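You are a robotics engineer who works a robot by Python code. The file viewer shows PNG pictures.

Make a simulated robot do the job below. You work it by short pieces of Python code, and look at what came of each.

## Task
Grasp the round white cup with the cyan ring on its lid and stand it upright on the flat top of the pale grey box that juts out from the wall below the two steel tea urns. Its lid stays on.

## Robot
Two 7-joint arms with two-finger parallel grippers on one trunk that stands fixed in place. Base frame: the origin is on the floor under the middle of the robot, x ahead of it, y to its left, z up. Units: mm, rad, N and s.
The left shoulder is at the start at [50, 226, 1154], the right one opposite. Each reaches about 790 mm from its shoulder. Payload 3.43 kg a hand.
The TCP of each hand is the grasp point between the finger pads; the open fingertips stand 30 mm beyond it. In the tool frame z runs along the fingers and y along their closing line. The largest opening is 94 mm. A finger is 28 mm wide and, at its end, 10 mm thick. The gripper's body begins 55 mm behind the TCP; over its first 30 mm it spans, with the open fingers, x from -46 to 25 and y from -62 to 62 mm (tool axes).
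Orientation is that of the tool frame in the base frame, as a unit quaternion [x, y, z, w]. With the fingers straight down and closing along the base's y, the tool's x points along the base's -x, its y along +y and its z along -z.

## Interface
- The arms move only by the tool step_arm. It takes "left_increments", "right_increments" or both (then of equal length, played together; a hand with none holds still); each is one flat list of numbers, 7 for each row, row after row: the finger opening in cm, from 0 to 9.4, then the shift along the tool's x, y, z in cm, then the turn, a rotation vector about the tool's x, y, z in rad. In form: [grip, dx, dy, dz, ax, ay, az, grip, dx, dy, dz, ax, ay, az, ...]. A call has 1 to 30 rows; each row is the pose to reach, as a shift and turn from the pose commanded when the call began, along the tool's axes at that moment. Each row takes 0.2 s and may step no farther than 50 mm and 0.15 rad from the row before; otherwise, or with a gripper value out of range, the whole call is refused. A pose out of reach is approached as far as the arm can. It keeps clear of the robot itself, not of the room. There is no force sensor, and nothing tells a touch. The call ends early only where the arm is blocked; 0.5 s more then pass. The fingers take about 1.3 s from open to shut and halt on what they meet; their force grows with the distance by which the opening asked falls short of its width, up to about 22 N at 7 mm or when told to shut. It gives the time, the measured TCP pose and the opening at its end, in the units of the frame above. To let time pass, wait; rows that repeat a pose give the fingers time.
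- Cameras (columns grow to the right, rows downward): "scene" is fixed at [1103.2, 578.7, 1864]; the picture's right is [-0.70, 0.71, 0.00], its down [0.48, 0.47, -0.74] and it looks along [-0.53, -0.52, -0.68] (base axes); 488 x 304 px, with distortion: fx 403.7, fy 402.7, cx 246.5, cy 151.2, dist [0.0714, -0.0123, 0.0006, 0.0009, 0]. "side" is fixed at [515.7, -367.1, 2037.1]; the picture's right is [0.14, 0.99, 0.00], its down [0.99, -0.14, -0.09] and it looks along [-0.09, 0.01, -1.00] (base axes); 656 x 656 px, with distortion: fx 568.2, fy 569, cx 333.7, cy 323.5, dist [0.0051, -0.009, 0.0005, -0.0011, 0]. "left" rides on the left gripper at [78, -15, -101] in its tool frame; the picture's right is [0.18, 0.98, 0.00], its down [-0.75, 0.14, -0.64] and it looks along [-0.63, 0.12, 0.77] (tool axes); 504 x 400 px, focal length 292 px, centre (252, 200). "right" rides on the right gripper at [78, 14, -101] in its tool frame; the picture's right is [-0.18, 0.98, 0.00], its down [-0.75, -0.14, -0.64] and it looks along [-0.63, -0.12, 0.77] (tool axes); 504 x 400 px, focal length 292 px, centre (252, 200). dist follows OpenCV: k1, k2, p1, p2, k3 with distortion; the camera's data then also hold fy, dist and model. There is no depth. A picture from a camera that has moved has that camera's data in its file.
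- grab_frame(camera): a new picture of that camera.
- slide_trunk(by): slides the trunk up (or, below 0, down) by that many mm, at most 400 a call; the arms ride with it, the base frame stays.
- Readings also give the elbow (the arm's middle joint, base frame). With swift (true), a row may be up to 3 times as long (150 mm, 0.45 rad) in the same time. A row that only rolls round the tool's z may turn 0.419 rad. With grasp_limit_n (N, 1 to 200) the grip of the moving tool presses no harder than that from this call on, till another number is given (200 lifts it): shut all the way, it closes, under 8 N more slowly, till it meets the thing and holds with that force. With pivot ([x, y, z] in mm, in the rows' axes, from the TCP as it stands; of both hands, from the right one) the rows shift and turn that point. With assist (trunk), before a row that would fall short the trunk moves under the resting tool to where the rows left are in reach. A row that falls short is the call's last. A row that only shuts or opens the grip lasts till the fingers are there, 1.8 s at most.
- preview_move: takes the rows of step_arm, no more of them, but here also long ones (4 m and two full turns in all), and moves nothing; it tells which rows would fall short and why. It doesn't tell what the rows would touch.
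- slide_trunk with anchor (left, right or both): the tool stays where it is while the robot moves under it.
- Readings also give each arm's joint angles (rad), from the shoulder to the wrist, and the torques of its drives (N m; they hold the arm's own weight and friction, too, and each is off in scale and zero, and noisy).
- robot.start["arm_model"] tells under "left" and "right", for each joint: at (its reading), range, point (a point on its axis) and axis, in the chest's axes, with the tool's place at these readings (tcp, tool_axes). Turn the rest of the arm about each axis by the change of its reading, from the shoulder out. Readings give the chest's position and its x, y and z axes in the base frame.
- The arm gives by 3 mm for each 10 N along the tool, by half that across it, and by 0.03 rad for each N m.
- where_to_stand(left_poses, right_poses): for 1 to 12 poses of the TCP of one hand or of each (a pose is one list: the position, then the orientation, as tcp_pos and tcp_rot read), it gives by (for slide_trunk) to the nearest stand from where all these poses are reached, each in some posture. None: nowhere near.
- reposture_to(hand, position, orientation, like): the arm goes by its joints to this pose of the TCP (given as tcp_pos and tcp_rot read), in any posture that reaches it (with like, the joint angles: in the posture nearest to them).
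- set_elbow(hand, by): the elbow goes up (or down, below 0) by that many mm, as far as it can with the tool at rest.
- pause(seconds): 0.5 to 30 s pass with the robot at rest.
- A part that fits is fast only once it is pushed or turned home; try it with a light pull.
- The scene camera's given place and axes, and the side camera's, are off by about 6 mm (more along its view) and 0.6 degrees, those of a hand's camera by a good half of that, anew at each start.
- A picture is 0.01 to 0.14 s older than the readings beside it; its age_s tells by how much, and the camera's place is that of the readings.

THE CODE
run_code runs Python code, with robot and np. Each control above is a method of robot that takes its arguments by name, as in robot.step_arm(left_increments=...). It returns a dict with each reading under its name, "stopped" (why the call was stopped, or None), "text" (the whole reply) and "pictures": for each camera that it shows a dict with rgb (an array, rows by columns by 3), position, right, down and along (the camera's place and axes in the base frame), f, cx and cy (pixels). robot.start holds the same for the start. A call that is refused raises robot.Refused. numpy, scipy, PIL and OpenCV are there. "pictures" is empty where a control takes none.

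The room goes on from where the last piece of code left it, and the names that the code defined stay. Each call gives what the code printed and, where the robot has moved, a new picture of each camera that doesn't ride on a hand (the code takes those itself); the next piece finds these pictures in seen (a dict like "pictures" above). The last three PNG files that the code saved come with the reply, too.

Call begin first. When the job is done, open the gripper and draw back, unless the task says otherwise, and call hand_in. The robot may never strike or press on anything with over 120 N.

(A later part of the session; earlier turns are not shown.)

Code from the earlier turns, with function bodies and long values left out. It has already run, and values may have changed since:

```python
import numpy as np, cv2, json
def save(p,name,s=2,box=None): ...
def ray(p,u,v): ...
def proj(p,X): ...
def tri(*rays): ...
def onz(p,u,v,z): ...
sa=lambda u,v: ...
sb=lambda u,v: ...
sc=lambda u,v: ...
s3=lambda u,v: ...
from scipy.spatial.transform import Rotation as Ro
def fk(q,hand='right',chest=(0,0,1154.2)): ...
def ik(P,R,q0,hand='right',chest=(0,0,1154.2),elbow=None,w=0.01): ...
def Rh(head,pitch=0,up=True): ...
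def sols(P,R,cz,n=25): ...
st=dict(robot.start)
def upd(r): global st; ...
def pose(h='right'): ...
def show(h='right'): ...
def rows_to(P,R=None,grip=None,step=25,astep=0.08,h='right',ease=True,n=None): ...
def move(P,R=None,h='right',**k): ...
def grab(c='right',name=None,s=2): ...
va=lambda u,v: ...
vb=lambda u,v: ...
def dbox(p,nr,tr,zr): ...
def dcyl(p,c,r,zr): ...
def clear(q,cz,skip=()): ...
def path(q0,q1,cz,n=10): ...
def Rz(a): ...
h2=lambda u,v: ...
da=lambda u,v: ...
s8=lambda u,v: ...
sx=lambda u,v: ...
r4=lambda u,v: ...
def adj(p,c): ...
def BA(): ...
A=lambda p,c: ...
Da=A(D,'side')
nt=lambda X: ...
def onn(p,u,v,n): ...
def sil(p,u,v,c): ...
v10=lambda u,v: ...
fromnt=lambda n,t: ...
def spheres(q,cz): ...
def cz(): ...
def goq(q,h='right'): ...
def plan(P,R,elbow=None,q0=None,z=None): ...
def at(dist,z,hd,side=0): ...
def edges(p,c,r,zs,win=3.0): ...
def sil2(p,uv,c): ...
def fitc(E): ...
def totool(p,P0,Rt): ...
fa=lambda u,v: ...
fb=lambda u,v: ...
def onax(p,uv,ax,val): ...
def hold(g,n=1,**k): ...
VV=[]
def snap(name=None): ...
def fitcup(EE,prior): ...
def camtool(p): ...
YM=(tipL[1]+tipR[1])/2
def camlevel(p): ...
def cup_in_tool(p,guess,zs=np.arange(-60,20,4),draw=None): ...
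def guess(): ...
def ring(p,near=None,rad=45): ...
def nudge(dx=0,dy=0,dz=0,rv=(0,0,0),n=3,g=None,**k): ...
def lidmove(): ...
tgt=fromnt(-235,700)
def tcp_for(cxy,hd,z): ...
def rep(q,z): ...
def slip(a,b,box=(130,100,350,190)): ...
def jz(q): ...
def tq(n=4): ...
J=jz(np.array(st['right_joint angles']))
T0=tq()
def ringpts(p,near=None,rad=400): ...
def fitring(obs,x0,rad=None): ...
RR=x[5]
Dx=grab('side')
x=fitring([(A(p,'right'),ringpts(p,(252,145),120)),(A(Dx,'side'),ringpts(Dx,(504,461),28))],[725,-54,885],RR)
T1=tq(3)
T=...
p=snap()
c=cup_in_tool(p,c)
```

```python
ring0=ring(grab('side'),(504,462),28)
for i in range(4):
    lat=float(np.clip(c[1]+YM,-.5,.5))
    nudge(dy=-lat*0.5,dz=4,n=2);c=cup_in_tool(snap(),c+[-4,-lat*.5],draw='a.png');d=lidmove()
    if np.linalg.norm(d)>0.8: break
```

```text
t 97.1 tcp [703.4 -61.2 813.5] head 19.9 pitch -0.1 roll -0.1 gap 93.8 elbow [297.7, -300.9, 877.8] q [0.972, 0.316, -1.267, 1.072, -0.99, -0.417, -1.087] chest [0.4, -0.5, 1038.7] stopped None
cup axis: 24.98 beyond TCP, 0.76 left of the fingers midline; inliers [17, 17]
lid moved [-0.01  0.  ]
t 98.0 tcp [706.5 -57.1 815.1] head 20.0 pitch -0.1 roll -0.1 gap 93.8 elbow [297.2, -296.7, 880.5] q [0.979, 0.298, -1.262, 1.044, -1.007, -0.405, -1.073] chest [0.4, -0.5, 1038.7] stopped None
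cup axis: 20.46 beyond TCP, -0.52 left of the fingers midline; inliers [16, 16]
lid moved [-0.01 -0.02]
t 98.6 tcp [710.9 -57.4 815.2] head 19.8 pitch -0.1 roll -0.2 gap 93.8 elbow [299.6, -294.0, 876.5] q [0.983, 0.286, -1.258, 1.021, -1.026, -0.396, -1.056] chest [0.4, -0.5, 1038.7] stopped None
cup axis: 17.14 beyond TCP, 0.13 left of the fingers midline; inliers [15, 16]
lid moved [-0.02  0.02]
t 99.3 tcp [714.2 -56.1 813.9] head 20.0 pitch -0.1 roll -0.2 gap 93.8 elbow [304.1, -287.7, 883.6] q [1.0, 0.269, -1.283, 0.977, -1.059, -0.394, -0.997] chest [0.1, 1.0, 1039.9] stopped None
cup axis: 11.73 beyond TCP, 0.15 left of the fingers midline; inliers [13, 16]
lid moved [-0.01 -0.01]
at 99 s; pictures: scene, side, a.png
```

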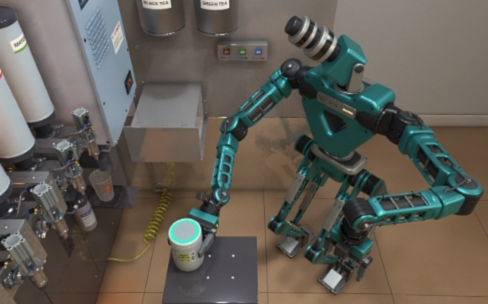

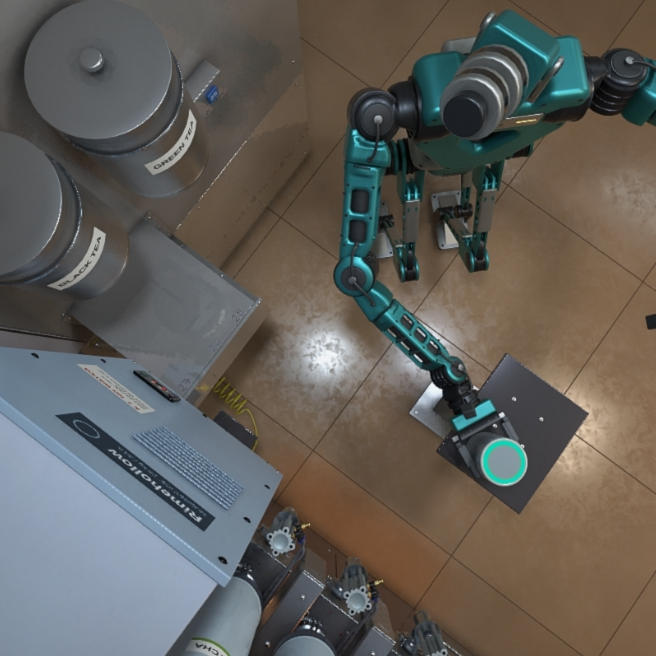

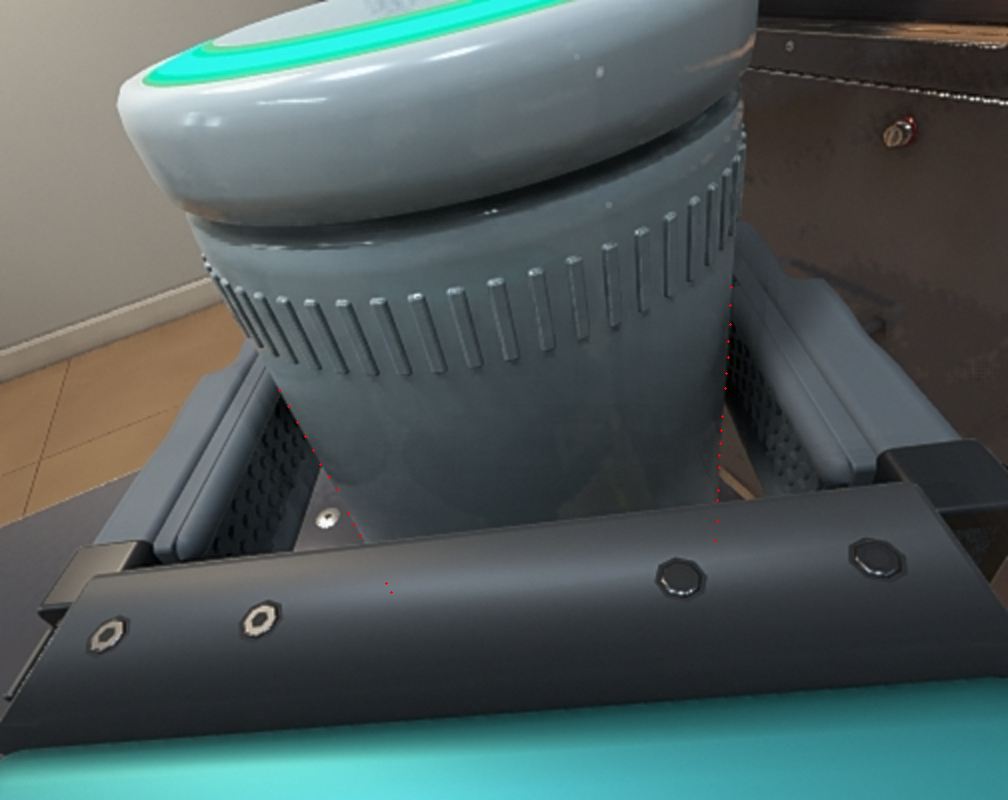

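```python
for i in range(2):
    lat=float(np.clip(c[1]+YM,-.5,.5))
    nudge(dy=-lat*0.5,dz=3,n=2);c=cup_in_tool(snap(),c+[-3,-lat*.5],zs=np.arange(-44,20,3));d=lidmove()
    if np.linalg.norm(d)>0.5: break
J=jz(np.array(st['right_joint angles']));T0=tq(3)
GRIP=0.0
hold(0.0,3,grasp_limit_n=200);lidmove()
pg=snap('a.png');Pg,Rg=pose();T=tq(3);print('  dF %.2f'%((T-T0)@J/(J@J)))
BOX=(130,110,350,200)
for i in range(6):
    nudge(dx=-1.5,n=2);T=tq(2);F=(T-T0)@J/(J@J);print('  dF %.2f'%F);s_=slip(pg,snap(),BOX)
    if s_>2 or F<-14: break
```

```text
t 100.0 tcp [717.8 -55.3 813.9] head 20.0 pitch -0.1 roll -0.2 gap 93.8 elbow [306.4, -286.1, 884.0] q [1.004, 0.26, -1.279, 0.96, -1.079, -0.387, -0.979] chest [0.1, 1.0, 1039.9] stopped None
cup axis: 9.43 beyond TCP, 0.83 left of the fingers midline; inliers [14, 18]
lid moved [ 0.04 -0.04]
t 100.6 tcp [719.5 -55.4 814.3] head 19.8 pitch -0.1 roll -0.2 gap 93.8 elbow [304.0, -281.0, 884.8] q [1.007, 0.25, -1.278, 0.942, -1.091, -0.384, -0.967] chest [0.1, 1.0, 1039.9] stopped None
cup axis: 7.26 beyond TCP, 0.68 left of the fingers midline; inliers [12, 18]
lid moved [0.08 0.03]
t 102.6 tcp [719.3 -55.2 814.3] head 20.0 pitch -0.1 roll -0.1 gap 93.5 elbow [304.0, -281.0, 884.8] q [1.007, 0.25, -1.278, 0.942, -1.089, -0.384, -0.967] chest [0.1, 1.0, 1039.9] stopped None
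lid moved [0.05 0.36]
  dF -0.38
t 104.1 tcp [719.5 -54.4 813.8] head 19.9 pitch -0.1 roll -0.1 gap 93.5 elbow [305.3, -279.5, 884.5] q [1.007, 0.246, -1.278, 0.935, -1.098, -0.382, -0.96] chest [-0.2, 1.0, 1039.9] stopped None
  dF -2.25
cup shift in hand picture, px [-0.04  -0.196] 0.995
t 105.1 tcp [719.5 -54.4 813.7] head 20.0 pitch -0.1 roll -0.1 gap 93.5 elbow [305.3, -279.5, 884.5] q [1.007, 0.244, -1.276, 0.932, -1.103, -0.38, -0.956] chest [-0.3, 0.6, 1041.4] stopped None
  dF -6.21
cup shift in hand picture, px [-0.058 -0.297] 0.99
t 106.3 tcp [719.6 -54.4 813.7] head 20.0 pitch -0.3 roll -0.1 gap 93.5 elbow [308.0, -279.6, 885.3] q [1.005, 0.243, -1.276, 0.929, -1.112, -0.38, -0.948] chest [-0.6, 0.6, 1041.4] stopped None
  dF -9.59
cup shift in hand picture, px [-0.101 -0.841] 0.994
t 107.3 tcp [719.6 -54.4 813.7] head 20.0 pitch -0.3 roll -0.1 gap 93.5 elbow [308.0, -279.6, 885.3] q [1.005, 0.243, -1.274, 0.929, -1.115, -0.38, -0.946] chest [-0.6, 0.6, 1041.4] stopped None
  dF -9.35
cup shift in hand picture, px [-0.1   -0.909] 0.995
t 108.4 tcp [719.6 -54.3 813.7] head 19.9 pitch -0.4 roll -0.1 gap 93.5 elbow [306.5, -279.7, 884.6] q [1.005, 0.241, -1.274, 0.923, -1.126, -0.38, -0.935] chest [-2.0, -0.1, 1040.9] stopped None
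  dF -12.45
cup shift in hand picture, px [-0.189 -1.704] 0.988
t 109.6 tcp [719.6 -54.3 813.7] head 19.7 pitch -0.6 roll -0.1 gap 93.5 elbow [305.2, -278.9, 886.1] q [1.004, 0.237, -1.272, 0.918, -1.143, -0.382, -0.922] chest [-2.4, -0.1, 1041.0] stopped None
  dF -15.48
cup shift in hand picture, px [-0.21 -2.56] 0.987
at 110 s; pictures: scene, side, a.png
```

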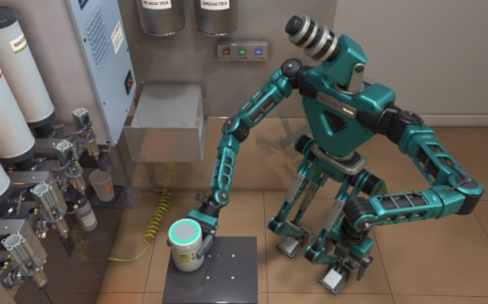

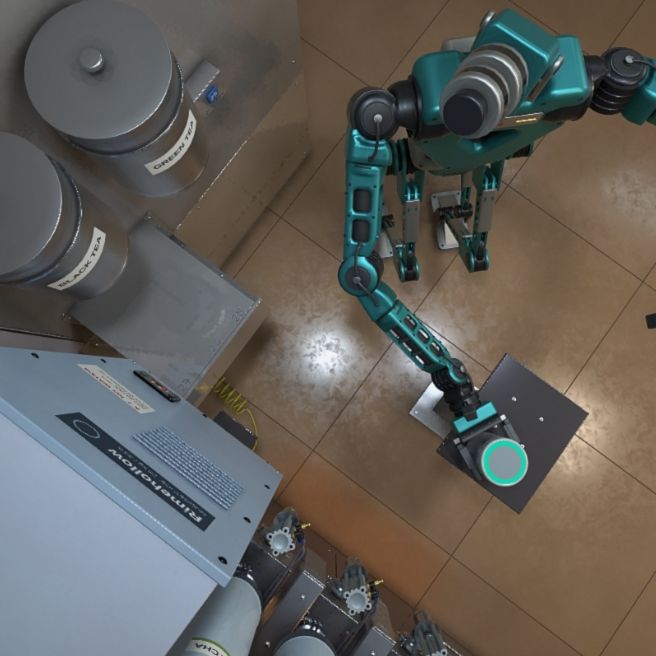

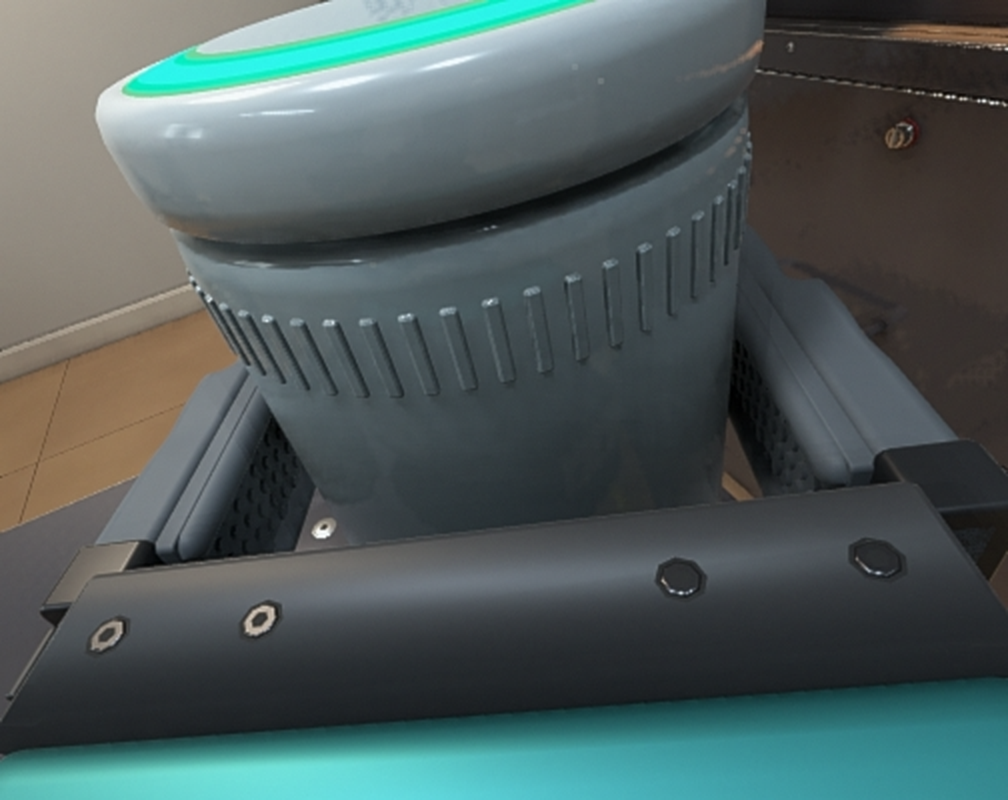

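```python
nudge(dx=9,n=4);T=tq(2);print('  dF %.2f'%((T-T0)@J/(J@J)));slip(pg,snap(),BOX)
nudge(dx=10,n=5);T=tq(2);print('  dF %.2f'%((T-T0)@J/(J@J)));pl=snap();slip(pg,pl,BOX)
rows=[]
for dx,dy,dz in ((10,0,0),(0,0,0),(10,0,0),(0,0,0),(0,0,-10),(0,0,0),(0,-10,0),(0,0,0)): rows+=[0.0,dx/10,dy/10,dz/10,0,0,0]
upd(robot.step_arm(right_increments=rows));show();slip(pl,snap(),BOX)
upd(robot.pause(seconds=5));show();slip(pl,snap('a.png'),BOX)
```

```text
t 111.0 tcp [719.7 -54.3 813.7] head 19.8 pitch -0.6 roll -0.1 gap 93.5 elbow [308.0, -279.0, 883.3] q [1.004, 0.244, -1.272, 0.935, -1.108, -0.384, -0.956] chest [-0.2, -0.4, 1040.0] stopped None
  dF 0.27
cup shift in hand picture, px [-0.097 -1.131] 0.992
t 112.8 tcp [720.1 -53.7 822.9] head 19.8 pitch 0.0 roll -0.3 gap 93.5 elbow [309.6, -285.5, 887.5] q [1.019, 0.26, -1.279, 0.969, -1.018, -0.382, -1.031] chest [0.0, -0.4, 1040.2] stopped None
  dF 3.87
cup shift in hand picture, px [-0.129 -1.131] 0.992
t 115.1 tcp [719.2 -55.3 824.8] head 20.0 pitch -0.1 roll -0.1 gap 93.5 elbow [306.8, -287.6, 885.7] q [1.016, 0.265, -1.271, 0.983, -1.004, -0.384, -1.054] chest [0.0, -0.6, 1040.2] stopped None
cup shift in hand picture, px [-0.015 -0.039] 0.999
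t 120.1 tcp [719.2 -55.2 824.9] head 19.8 pitch -0.1 roll -0.1 gap 93.5 elbow [306.8, -287.6, 885.7] q [1.016, 0.265, -1.272, 0.983, -1.004, -0.384, -1.054] chest [0.0, -0.4, 1040.2] stopped None
cup shift in hand picture, px [-0.008 -0.032] 0.999
at 120 s; pictures: scene, side, a.png
```

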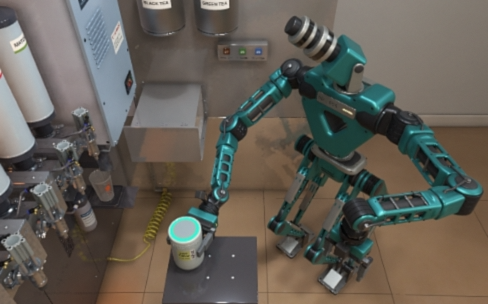

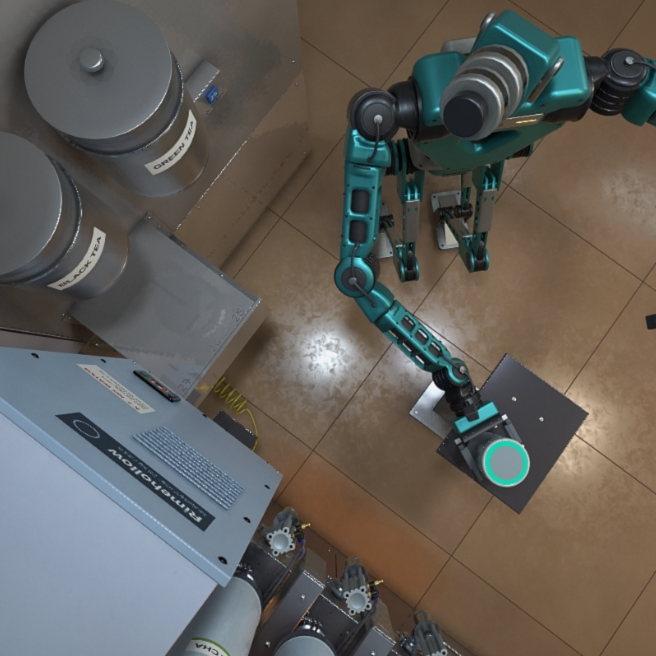

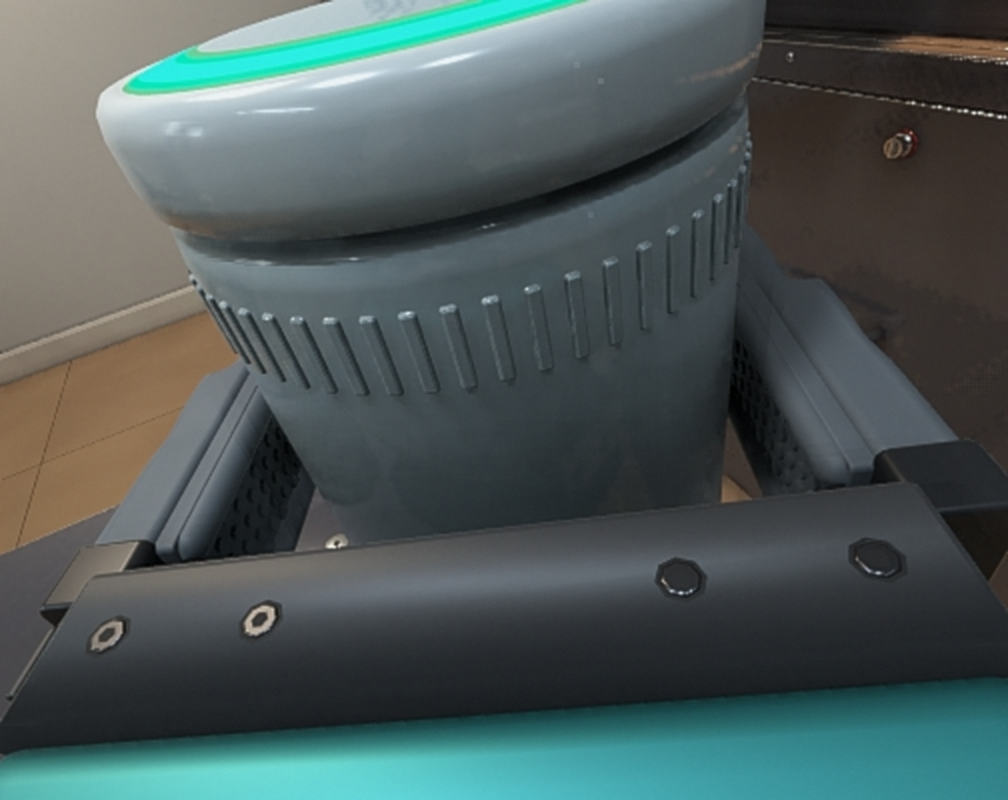

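```python
def chk():
    s_=slip(pl,snap(),BOX);print('   ',rep(np.array(st['right_joint angles']),cz()));return s_<1.5 and st['right_finger_gap']>93.2
nudge(dx=20,n=5)
ok=chk()
if ok:
    upd(robot.slide_trunk(by=50));show();ok=chk()
if ok:
    r=upd(robot.set_elbow(hand='right',by=-40));show();ok=chk()
print(ok)
```

```text
t 121.4 tcp [719.9 -53.5 844. ] head 20.0 pitch -0.0 roll -0.1 gap 93.5 elbow [312.2, -294.7, 897.0] q [1.052, 0.29, -1.292, 1.031, -0.876, -0.394, -1.148] chest [0.0, -0.4, 1040.2] stopped None
cup shift in hand picture, px [-0.013 -0.138] 0.988
    [(65, 'stand', 'hand'), (163, 'disp', 'hand'), (172, 'box', 'elbow')]
t 122.6 tcp [721.2 -54.7 892.5] head 19.6 pitch -0.0 roll -0.1 gap 93.5 elbow [310.4, -290.2, 951.0] q [1.051, 0.286, -1.29, 1.028, -0.883, -0.394, -1.145] chest [-0.4, -0.2, 1090.5] stopped None
cup shift in hand picture, px [ 0.018 -0.012] 0.994
    [(115, 'stand', 'hand'), (164, 'disp', 'hand'), (202, 'box', 'elbow')]
t 123.6 tcp [720.3 -53.9 894.8] head 20.0 pitch -0.1 roll -0.1 gap 93.5 elbow [294.5, -278.1, 914.5] q [0.911, 0.225, -0.979, 1.031, -0.846, -0.274, -1.47] chest [1.1, 0.6, 1090.9] stopped None
cup shift in hand picture, px [ 0.006 -0.03 ] 0.993
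    [(117, 'stand', 'hand'), (162, 'disp', 'hand'), (196, 'box', 'elbow')]
True
at 124 s; pictures: scene, side
```

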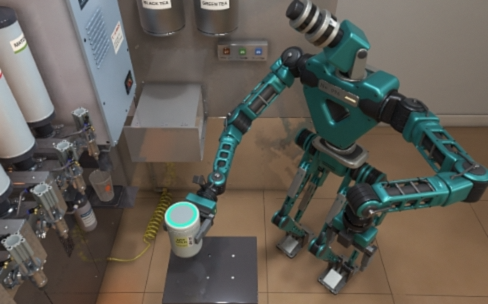

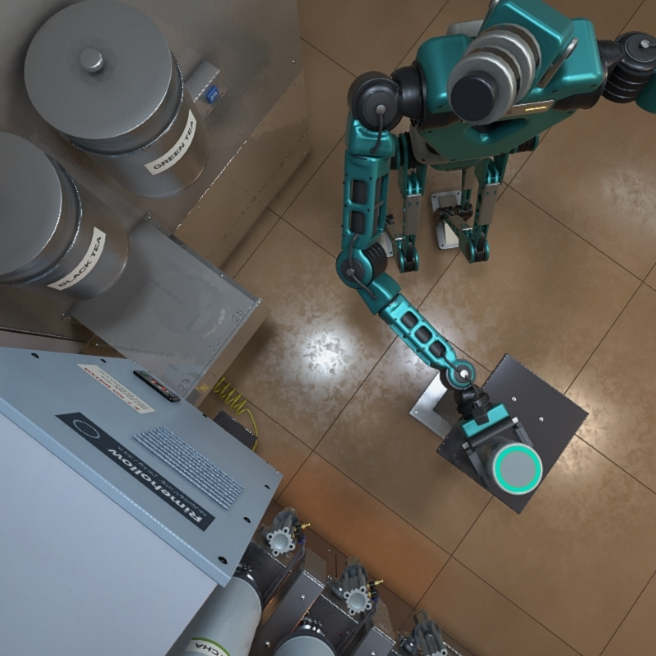

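```python
OFF=7.0
WP=[((670,-130),5),((615,-230),-10),((550,-335),-26),((480,-440),-42),((400,-555),-56),(tuple(tgt),-68)]
q=np.array(st['right_joint angles'])
for cxy,h in WP:
    P=tcp_for(cxy,h,895);p0,R0_,_=fk(q,chest=np.array([0,0,cz()]))
    for s in np.linspace(.2,1,5):
        q,e=ik(p0+(P-p0)*s,R0_@Ro.from_rotvec(Ro.from_matrix(R0_.T@Rh(h)).as_rotvec()*s).as_matrix(),q,chest=np.array([0,0,cz()]))
    print(cxy,q,fk(q,chest=np.array([0,0,cz()]))[2][3].round(),rep(q,cz()))
move(tcp_for(*WP[0],895),Rh(WP[0][1]),step=10,astep=.04);ok=chk()
```

```text
(670, -130) [ 0.77   0.45  -0.998  1.454 -0.669 -0.691 -1.631] [ 253. -343.  897.] [(132, 'stand', 'hand'), (140, 'box', 'elbow'), (153, 'disp', 'hand')]
(615, -230) [ 0.611  0.645 -0.913  1.719 -0.674 -0.973 -1.64 ] [ 205. -396.  891.] [(124, 'box', 'elbow'), (129, 'disp', 'hand'), (158, 'stand', 'hand')]
(550, -335) [ 0.435  0.845 -0.807  1.908 -0.682 -1.229 -1.584] [ 152. -443.  904.] [(119, 'disp', 'hand'), (135, 'box', 'elbow'), (144, 'green', 'upper')]
(480, -440) [ 0.243  1.067 -0.685  2.01  -0.631 -1.446 -1.451] [ 103. -486.  941.] [(79, 'panel', 'elbow'), (97, 'green', 'upper'), (123, 'disp', 'hand')]
(400, -555) [-0.013  1.417 -0.598  2.022 -0.44  -1.58  -1.112] [  66. -524. 1033.] [(3, 'green', 'elbow'), (31, 'panel', 'elbow'), (71, 'wall', 'elbow')]
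(np.float64(326.27700000000004), np.float64(-662.394)) [-0.114  1.716 -0.746  1.904 -0.186 -1.556 -0.713] [  68. -528. 1120.] [(-62, 'green', 'elbow'), (69, 'cab', 'hand'), (69, 'wall', 'elbow')]
t 126.8 tcp [ 662.3 -130.6  893.5] head 5.0 pitch -0.1 roll -0.3 gap 93.5 elbow [252.0, -340.1, 894.4] q [0.757, 0.445, -0.979, 1.456, -0.674, -0.684, -1.637] chest [1.1, 0.5, 1090.5] stopped None
cup shift in hand picture, px [0.05  0.058] 0.981
    [(132, 'stand', 'hand'), (140, 'box', 'elbow'), (153, 'disp', 'hand')]
at 127 s; pictures: scene, side
```

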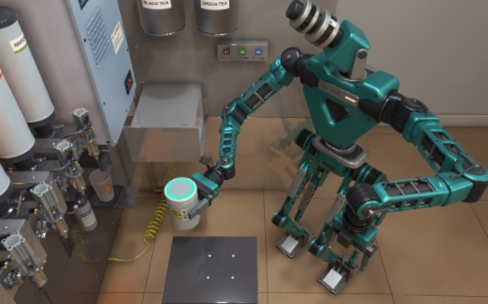

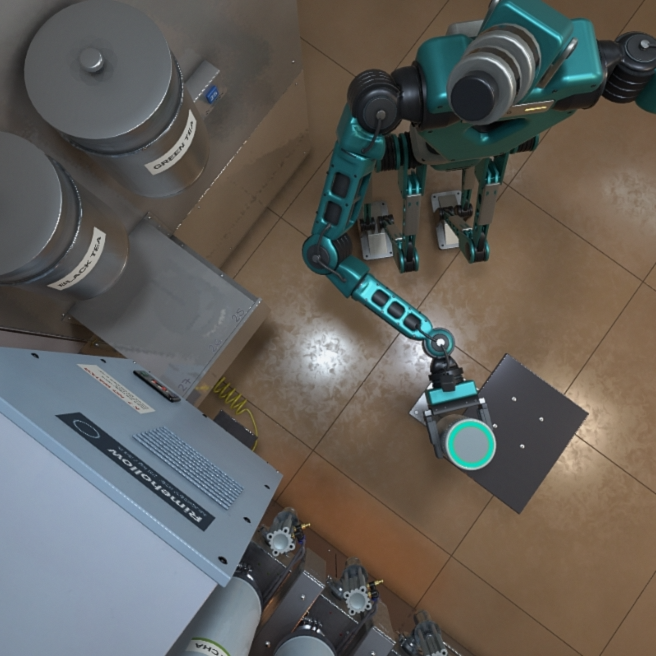

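```python
def sim(P,R,q=None):
    q=np.array(st['right_joint angles']) if q is None else q
    ch=np.array([0,0,cz()]);p0,R0_,_=fk(q,chest=ch);m=[]
    for s in np.linspace(.2,1,5):
        q,e=ik(p0+(P-p0)*s,R0_@Ro.from_rotvec(Ro.from_matrix(R0_.T@R).as_rotvec()*s).as_matrix(),q,chest=ch);m.append(rep(q,cz())[0])
    print('   sim',q,fk(q,chest=ch)[2][3].round(),min(m));return q,min(m)[0]
def tuck(ymin=-290):
    q=np.array(st['right_joint angles']);ch=np.array([0,0,cz()]);P,R,pts=fk(q,chest=ch)
    if pts[3][1]>ymin: return
    # place on the elbow's circle with y = ymin
    sh,wr,el=pts[1],pts[5],pts[3];ax=(wr-sh)/np.linalg.norm(wr-sh)
    cand=[sh+Ro.from_rotvec(ax*a).apply(el-sh) for a in np.linspace(-1,1,201)]
    cand=[e for e in cand if e[2]<el[2] and e[1]<=ymin];e=max(cand,key=lambda e:e[1])
    by=float(e[2]-el[2]);print('   tuck',e.round(),by)
    if by<-6: upd(robot.set_elbow(hand='right',by=by));show()
for cxy,h in WP[1:3]:
    tuck()
    q,m=sim(tcp_for(cxy,h,895),Rh(h))
    if m<40 or abs(q[6])>2.85: break
    move(tcp_for(cxy,h,895),Rh(h),step=10,astep=.04)
    if not chk(): break
```

```text
tuck [ 220. -290.  846.] -47.45648241385993
t 127.9 tcp [ 662.5 -130.7  893.3] head 5.0 pitch -0.1 roll -0.3 gap 93.5 elbow [222.3, -295.8, 846.8] q [0.564, 0.265, -0.614, 1.454, -0.661, -0.517, -2.004] chest [1.1, 0.5, 1090.6] stopped None
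   sim [ 0.36   0.382 -0.48   1.72  -0.735 -0.743 -1.996] [ 167. -330.  830.] (129, 'disp', 'hand')
t 131.5 tcp [ 606.9 -229.4  896. ] head -10.0 pitch -0.1 roll 0.2 gap 93.5 elbow [166.3, -330.2, 830.5] q [0.356, 0.38, -0.471, 1.724, -0.731, -0.738, -2.007] chest [1.1, 0.5, 1090.9] stopped None
cup shift in hand picture, px [ 0.106 -0.043] 0.96
    [(129, 'disp', 'hand'), (159, 'stand', 'hand'), (165, 'box', 'elbow')]
   tuck [ 154. -290.  812.] -17.320936782505896
t 132.3 tcp [ 606.8 -229.2  896. ] head -10.0 pitch -0.1 roll 0.2 gap 93.5 elbow [152.4, -295.0, 813.7] q [0.3, 0.258, -0.337, 1.723, -0.724, -0.646, -2.164] chest [0.9, 0.2, 1091.1] stopped None
   sim [ 0.106  0.303 -0.153  1.908 -0.826 -0.79  -2.118] [ 100. -313.  804.] (116, 'disp', 'hand')
t 136.3 tcp [ 545.3 -332.   896. ] head -25.9 pitch 0.2 roll 0.1 gap 93.5 elbow [102.0, -318.5, 805.4] q [0.113, 0.318, -0.161, 1.909, -0.806, -0.799, -2.124] chest [0.2, -0.7, 1090.5] stopped None
cup shift in hand picture, px [ 0.098 -0.404] 0.914
    [(117, 'disp', 'hand'), (146, 'cab', 'hand'), (187, 'box', 'fore')]
at 136 s; pictures: scene, side
```

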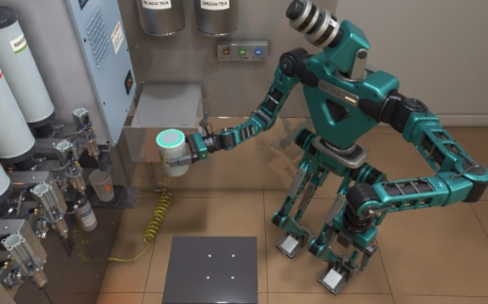

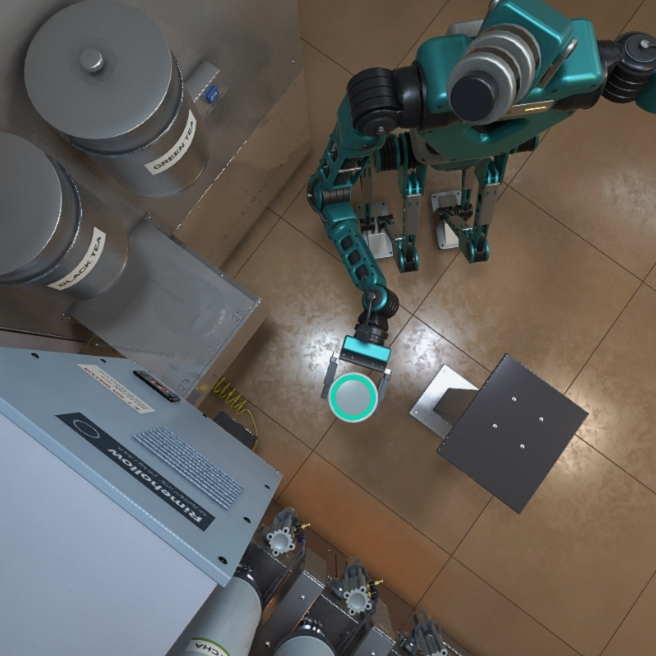

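```python
for cxy,h in WP[3:4]:
    q,m=sim(tcp_for(cxy,h,895),Rh(h))
    if m<40 or abs(q[6])>2.85: break
    move(tcp_for(cxy,h,895),Rh(h),step=10,astep=.04)
    if not chk(): break
save(VV[-1],'a.png',2)
q,m=sim(tcp_for(*WP[4],895),Rh(WP[4][1]));q,m=sim(tcp_for(*WP[5],895),Rh(WP[5][1]),q);q,m=sim(tcp_for(*WP[5],857),Rh(WP[5][1]),q)
```

```text
sim [-0.055  0.346  0.056  2.011 -0.875 -0.898 -2.059] [  54. -330.  804.] (121, 'disp', 'hand')
t 140.3 tcp [ 475.2 -433.6  894.5] head -41.8 pitch 0.3 roll 0.0 gap 93.5 elbow [51.7, -329.0, 802.6] q [-0.058, 0.346, 0.058, 2.011, -0.874, -0.895, -2.059] chest [0.1, -0.8, 1090.4] stopped None
cup shift in hand picture, px [-0.084 -0.773] 0.894
    [(123, 'box', 'hand'), (124, 'disp', 'hand'), (136, 'cab', 'hand')]
   sim [-0.216  0.402  0.342  2.023 -0.825 -0.911 -1.998] [   9. -351.  816.] (78, 'box', 'hand')
   sim [-0.301  0.46   0.598  1.905 -0.758 -0.87  -1.94 ] [ -13. -371.  830.] (69, 'cab', 'hand')
   sim [-0.289  0.405  0.573  1.813 -0.893 -0.796 -1.822] [ -12. -355.  822.] (35, 'box', 'hand')
at 140 s; pictures: scene, side, a.png
```

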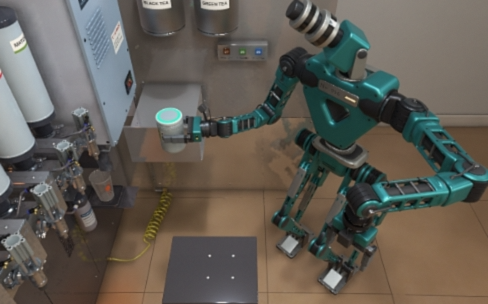

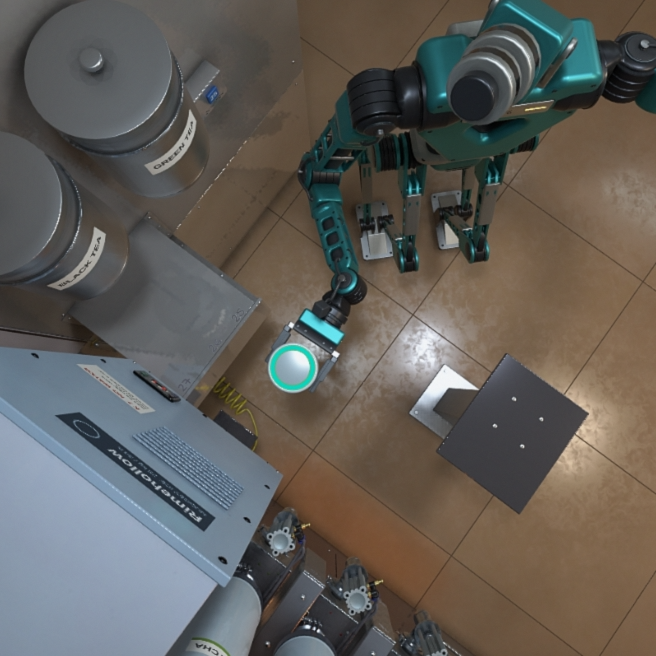

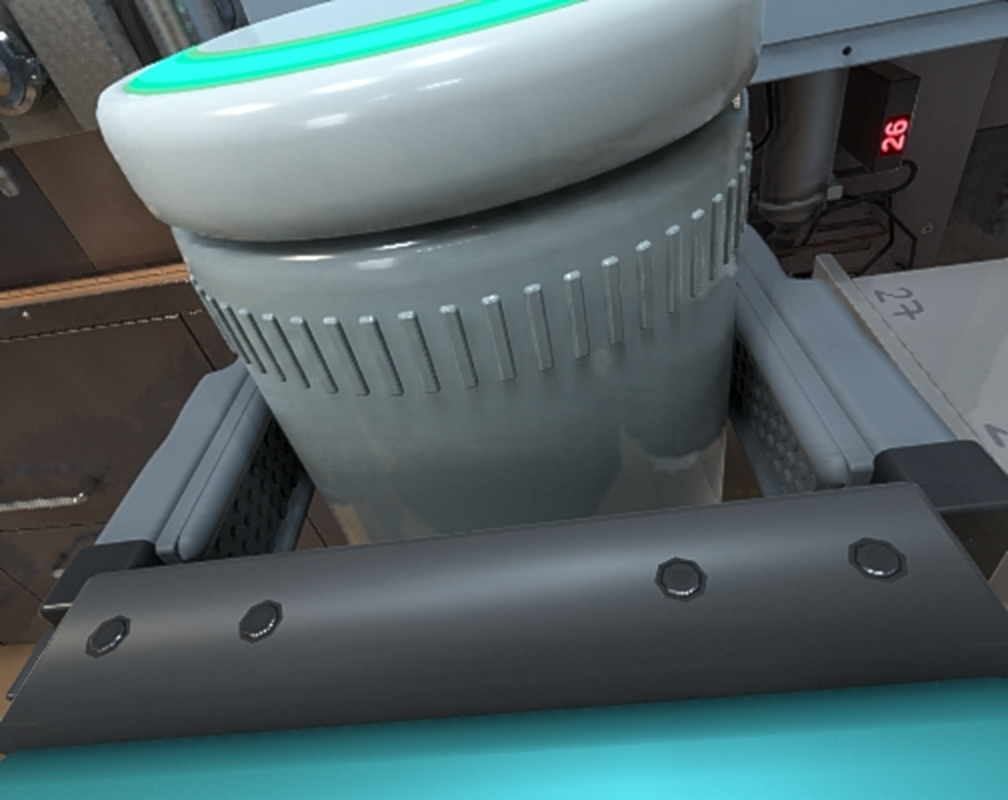

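```python
pl=VV[-1]
for cxy,h in WP[4:6]:
    move(tcp_for(cxy,h,895),Rh(h),step=10,astep=.04)
    if not chk(): break
save(VV[-1],'a.png',2)
Sx=grab('scene');Dx=grab('side')
save(Sx,'b.png',8,(110,40,250,175));save(Dx,'c.png',4,(40,160,320,440))
```

```text
t 144.8 tcp [ 394.4 -549.4  893.1] head -56.4 pitch -0.2 roll -0.3 gap 93.5 elbow [8.7, -347.8, 813.1] q [-0.213, 0.389, 0.347, 2.019, -0.838, -0.902, -1.991] chest [0.1, -0.8, 1091.0] stopped None
cup shift in hand picture, px [0.017 0.025] 0.954
    [(77, 'box', 'hand'), (104, 'cab', 'hand'), (142, 'panel', 'elbow')]
t 149.2 tcp [ 323.8 -655.5  897.7] head -67.6 pitch -0.0 roll -0.1 gap 93.5 elbow [-13.7, -368.9, 828.2] q [-0.307, 0.466, 0.602, 1.909, -0.747, -0.866, -1.941] chest [-0.0, -0.8, 1091.0] stopped None
cup shift in hand picture, px [ 0.049 -0.08 ] 0.915
    [(69, 'cab', 'hand'), (75, 'box', 'hand'), (103, 'panel', 'elbow')]
at 149 s; pictures: scene, side, a.png, b.png, c.png
```

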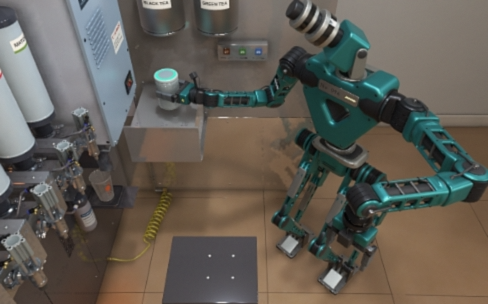

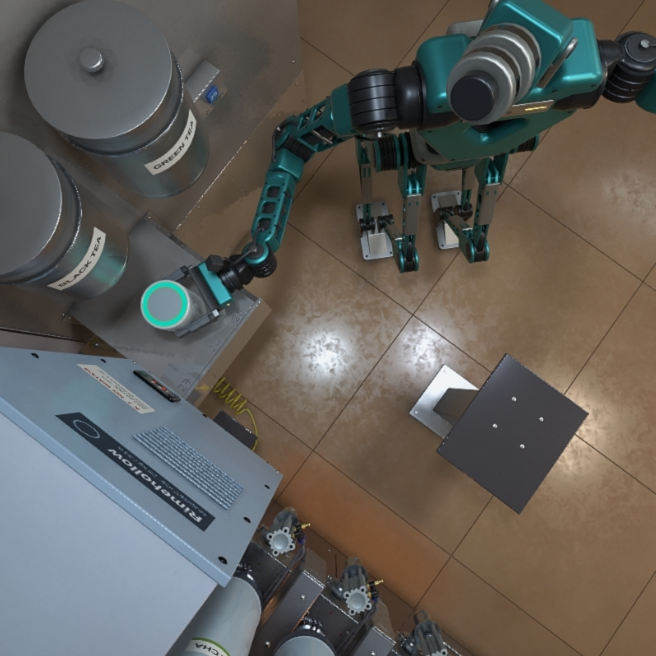

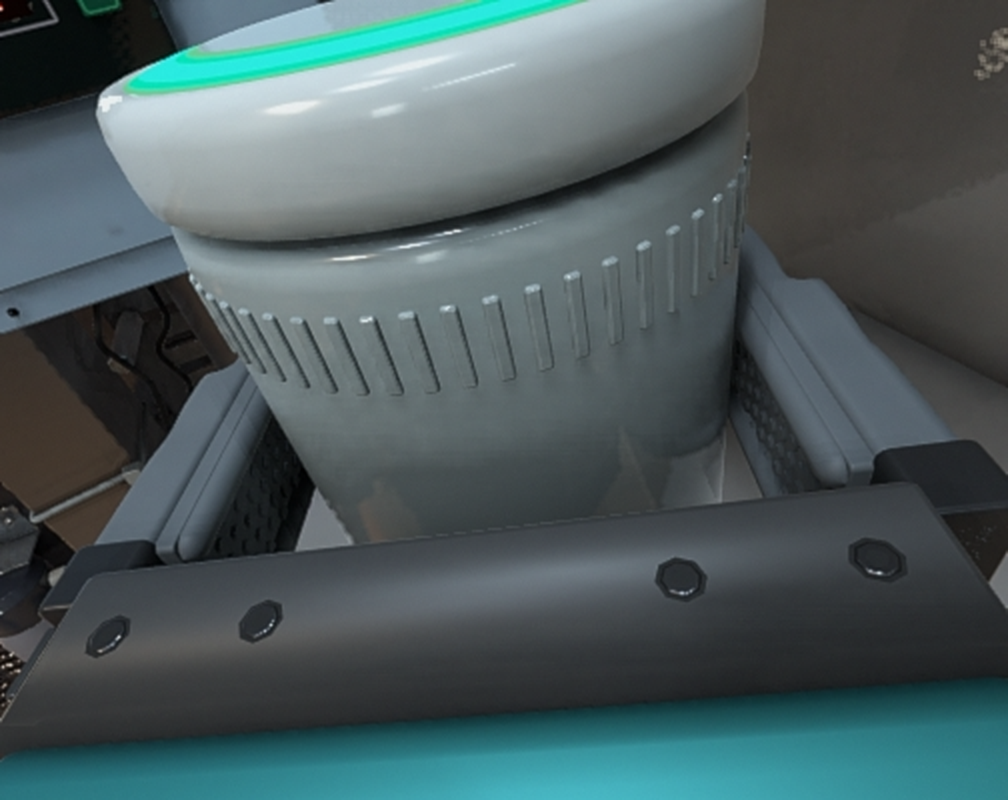

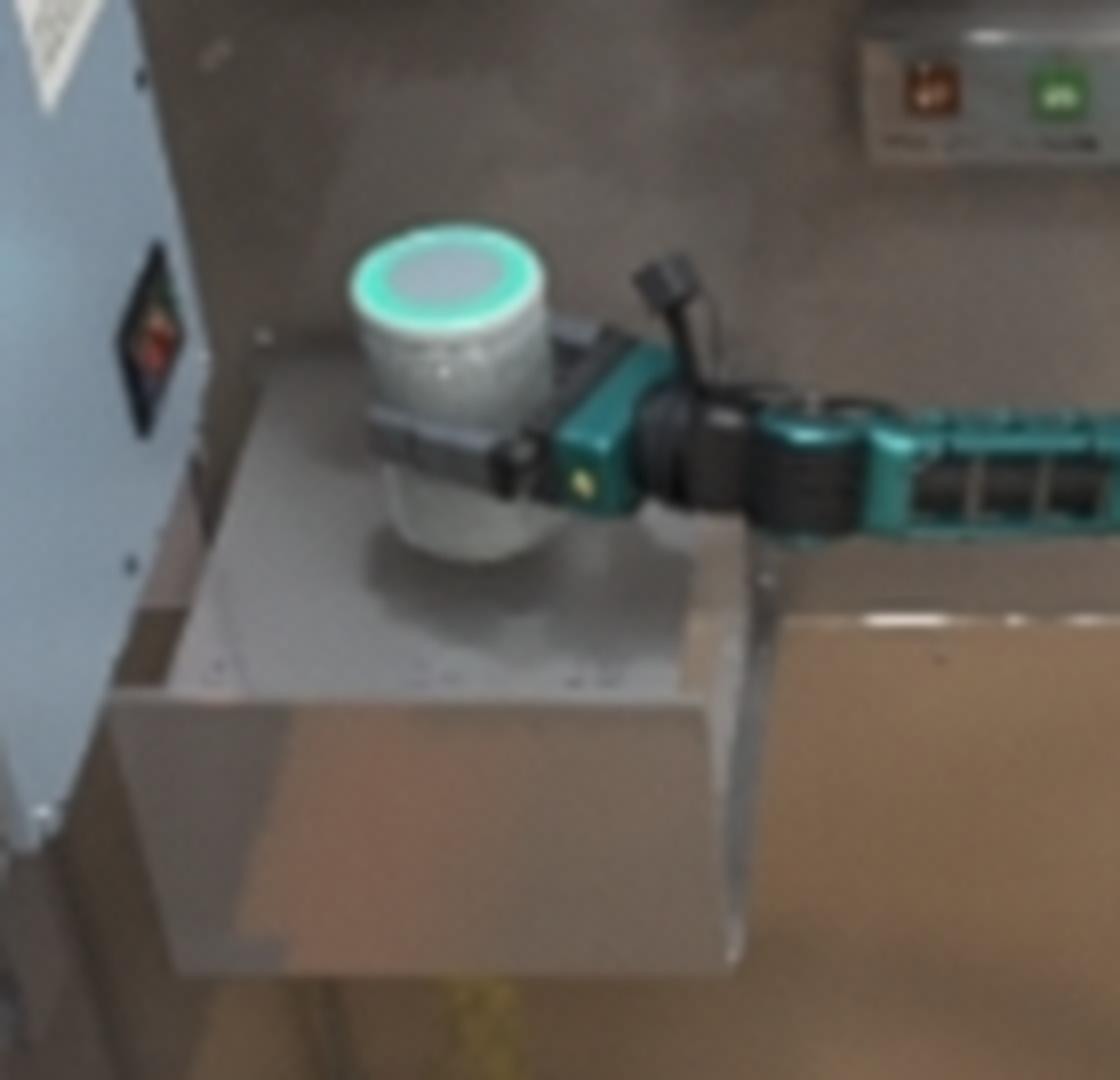

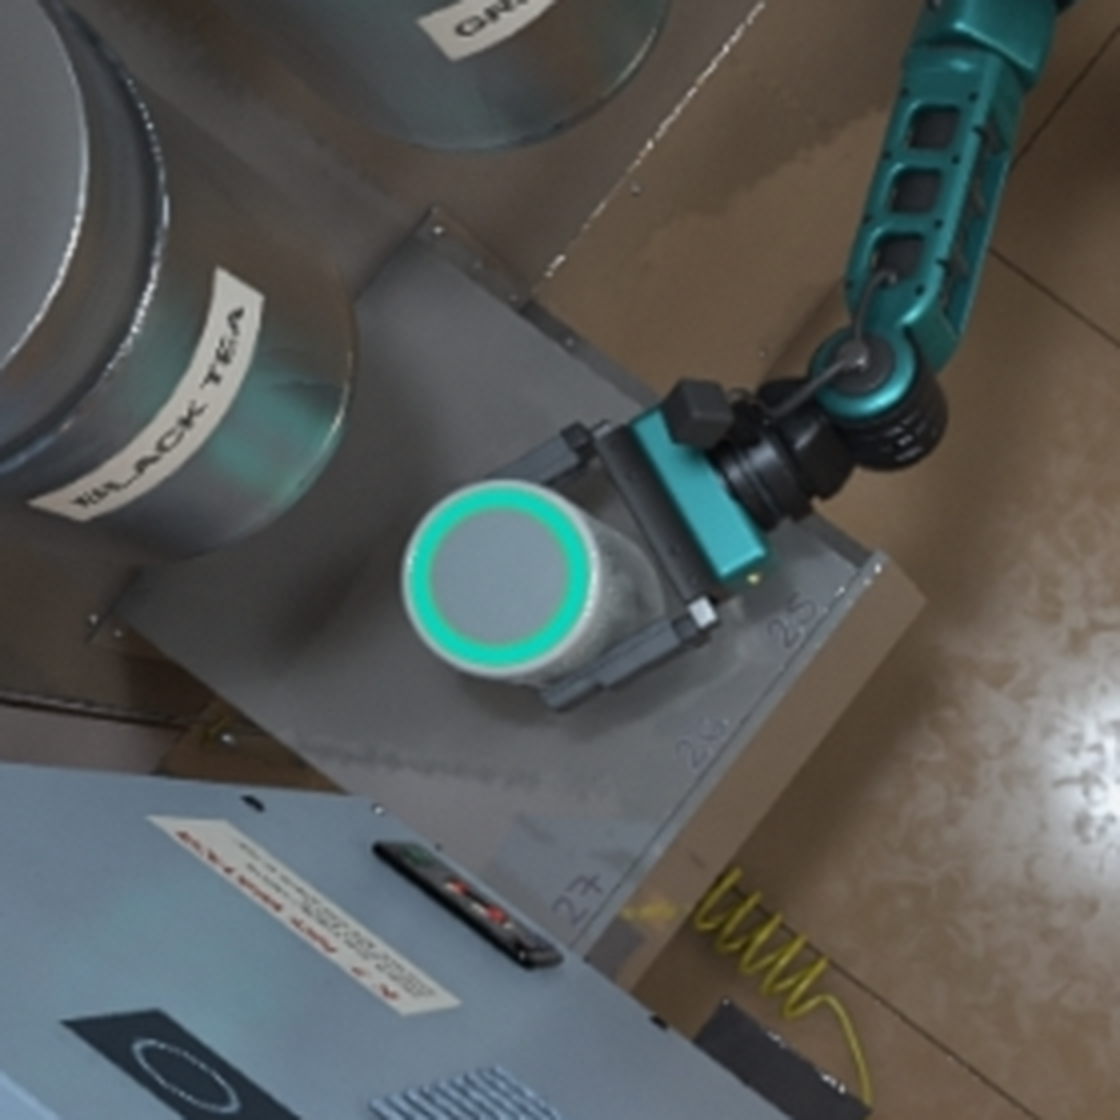

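```python
pl=VV[-1]
move(tcp_for(tgt,-68,880),Rh(-68,-0.3),step=5);nudge(dx=-10,n=4)
J=jz(np.array(st['right_joint angles']));T0=tq(4);print(J,T0)
for i in range(14):
    nudge(dx=-2,n=2);T=tq(2);F=(T-T0)@J/(J@J);print('  dF %.2f'%F)
    if F<-3.0: break
slip(pl,snap('a.png'),BOX)
```

```text
t 150.7 tcp [ 323.8 -655.6  876.5] head -68.3 pitch -0.3 roll 0.2 gap 93.5 elbow [-10.8, -365.0, 827.7] q [-0.293, 0.435, 0.585, 1.861, -0.831, -0.836, -1.881] chest [-0.0, -0.8, 1091.0] stopped None
t 152.0 tcp [ 323.1 -656.5  867. ] head -68.2 pitch -0.2 roll 0.2 gap 93.5 elbow [-9.7, -357.1, 825.5] q [-0.29, 0.422, 0.578, 1.833, -0.866, -0.817, -1.85] chest [-0.0, -0.8, 1091.0] stopped None
[ 0.281  0.432  0.233  0.396 -0.147  0.057 -0.   ] [ 4.705  8.002  5.855  6.928 -1.695  0.415 -0.077]
t 154.1 tcp [ 323.6 -657.2  866.2] head -68.1 pitch -0.3 roll 0.2 gap 93.5 elbow [-13.7, -356.6, 823.6] q [-0.291, 0.419, 0.578, 1.833, -0.871, -0.813, -1.847] chest [-0.0, -0.8, 1091.0] stopped None
  dF -0.23
t 155.3 tcp [ 323.2 -657.7  864.3] head -68.2 pitch -0.4 roll 0.2 gap 93.5 elbow [-10.5, -361.3, 824.4] q [-0.29, 0.417, 0.578, 1.826, -0.876, -0.81, -1.84] chest [-0.0, -0.8, 1091.0] stopped None
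  dF -0.44
t 156.7 tcp [ 321.9 -657.9  862.9] head -68.1 pitch -0.3 roll 0.2 gap 93.5 elbow [-15.1, -354.8, 825.9] q [-0.291, 0.414, 0.576, 1.824, -0.883, -0.806, -1.833] chest [0.1, -0.8, 1091.0] stopped None
  dF 0.01
t 157.7 tcp [ 322.8 -658.8  859.4] head -68.2 pitch -0.4 roll 0.2 gap 93.5 elbow [-12.4, -356.1, 822.6] q [-0.29, 0.412, 0.576, 1.815, -0.892, -0.801, -1.824] chest [0.1, -0.8, 1091.0] stopped None
  dF -0.34
t 159.0 tcp [ 324.2 -657.8  857.9] head -68.2 pitch -0.2 roll 0.2 gap 93.5 elbow [-13.1, -356.8, 822.5] q [-0.286, 0.408, 0.572, 1.806, -0.902, -0.798, -1.815] chest [-0.0, -0.8, 1091.0] stopped None
  dF -0.03
t 160.2 tcp [ 323.  -657.8  855.7] head -68.3 pitch -0.3 roll 0.2 gap 93.5 elbow [-11.0, -356.6, 823.8] q [-0.286, 0.408, 0.572, 1.801, -0.908, -0.794, -1.812] chest [-0.0, -0.8, 1091.0] stopped None
  dF -0.37
t 161.3 tcp [ 321.6 -658.4  853.9] head -68.2 pitch -0.4 roll 0.2 gap 93.5 elbow [-13.9, -354.7, 822.0] q [-0.288, 0.403, 0.572, 1.799, -0.915, -0.791, -1.805] chest [-0.0, -0.8, 1091.0] stopped None
  dF 0.12
t 162.4 tcp [ 321.8 -658.7  853.8] head -68.1 pitch -0.4 roll 0.1 gap 93.5 elbow [-13.9, -354.7, 822.0] q [-0.286, 0.403, 0.572, 1.796, -0.918, -0.787, -1.799] chest [0.9, -0.7, 1089.5] stopped None
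  dF -4.42
cup shift in hand picture, px [-0.026 -0.077] 0.996
at 163 s; pictures: scene, side, a.png
```

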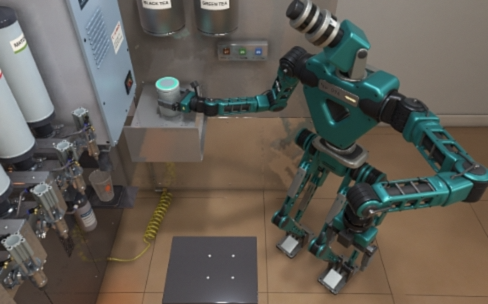

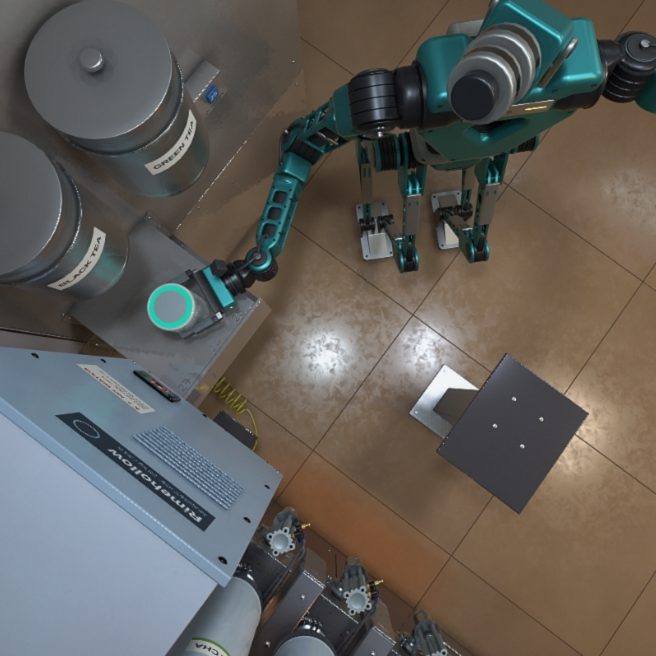

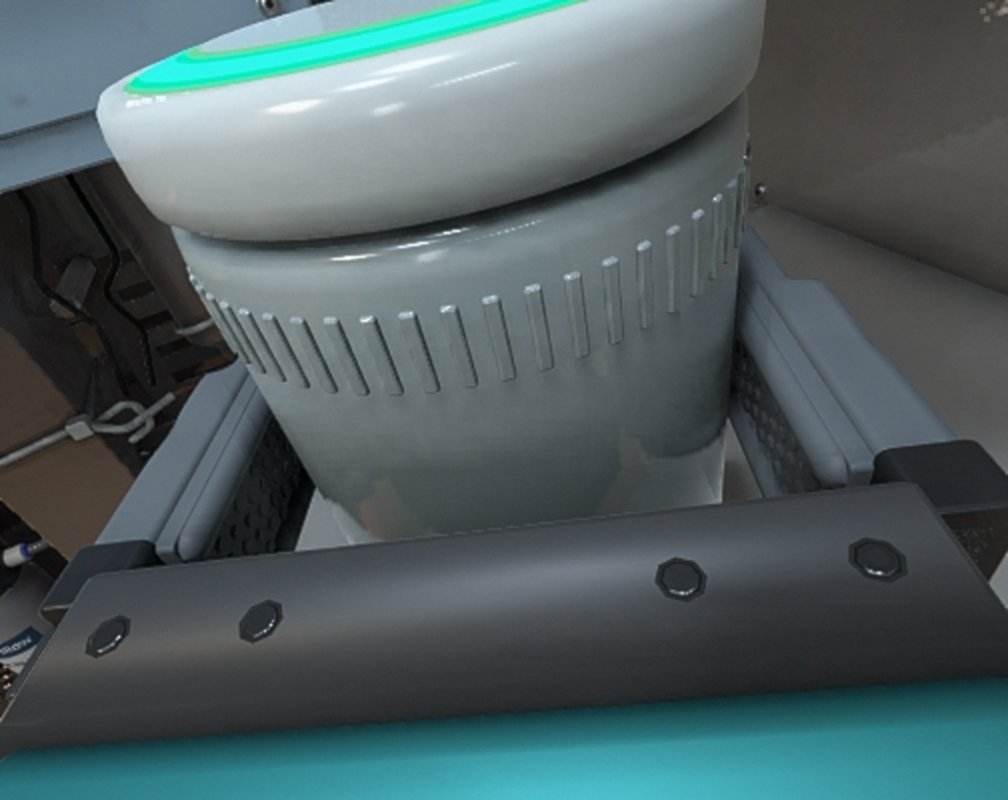

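```python
ring0=ring(grab('side'),(170,307),30)
def lidmove():
    p=grab('side');u=ring(p,ring0,32);d=onz(Da,*u,922)-onz(Da,*ring0,922);print('lid moved',d[:2].round(2));return d[:2]
GRIP=9.4
hold(9.4,4);lidmove();T=tq(2);print('  dF %.2f'%((T-T0)@J/(J@J)))
for d in (3,4,6,10):
    nudge(dz=-d,n=3);m=lidmove()
    if np.linalg.norm(m)>2.5: break
snap('a.png');
```

```text
t 163.9 tcp [ 323.7 -658.4  852.9] head -68.3 pitch -0.4 roll -0.1 gap 94.0 elbow [-10.5, -352.2, 822.5] q [-0.286, 0.401, 0.572, 1.792, -0.922, -0.785, -1.794] chest [0.9, -0.7, 1089.4] stopped None
lid moved [-0.05 -0.09]
  dF -3.40
t 165.2 tcp [ 322.  -653.7  852.7] head -68.2 pitch -0.5 roll -0.0 gap 94.0 elbow [-10.8, -352.3, 820.1] q [-0.29, 0.394, 0.569, 1.805, -0.925, -0.791, -1.796] chest [0.9, -0.7, 1089.4] stopped None
lid moved [-0.11  0.05]
t 166.1 tcp [ 319.6 -650.7  852.7] head -68.3 pitch -0.4 roll -0.0 gap 94.0 elbow [-15.3, -350.0, 819.3] q [-0.298, 0.386, 0.567, 1.82, -0.929, -0.796, -1.798] chest [0.9, -0.7, 1089.4] stopped None
lid moved [-0.13  0.05]
t 167.0 tcp [ 319.  -645.9  850.9] head -68.2 pitch -0.5 roll -0.0 gap 94.0 elbow [-18.6, -342.3, 818.5] q [-0.305, 0.372, 0.562, 1.834, -0.941, -0.801, -1.794] chest [0.9, -0.7, 1089.4] stopped None
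lid moved [-0.13  0.07]
t 168.0 tcp [ 313.7 -634.6  851.4] head -68.2 pitch -0.5 roll -0.0 gap 94.0 elbow [-25.4, -343.7, 818.2] q [-0.323, 0.351, 0.557, 1.873, -0.948, -0.817, -1.801] chest [0.8, -0.7, 1089.4] stopped None
lid moved [-0.12  0.04]
at 168 s; pictures: scene, side, a.png
```

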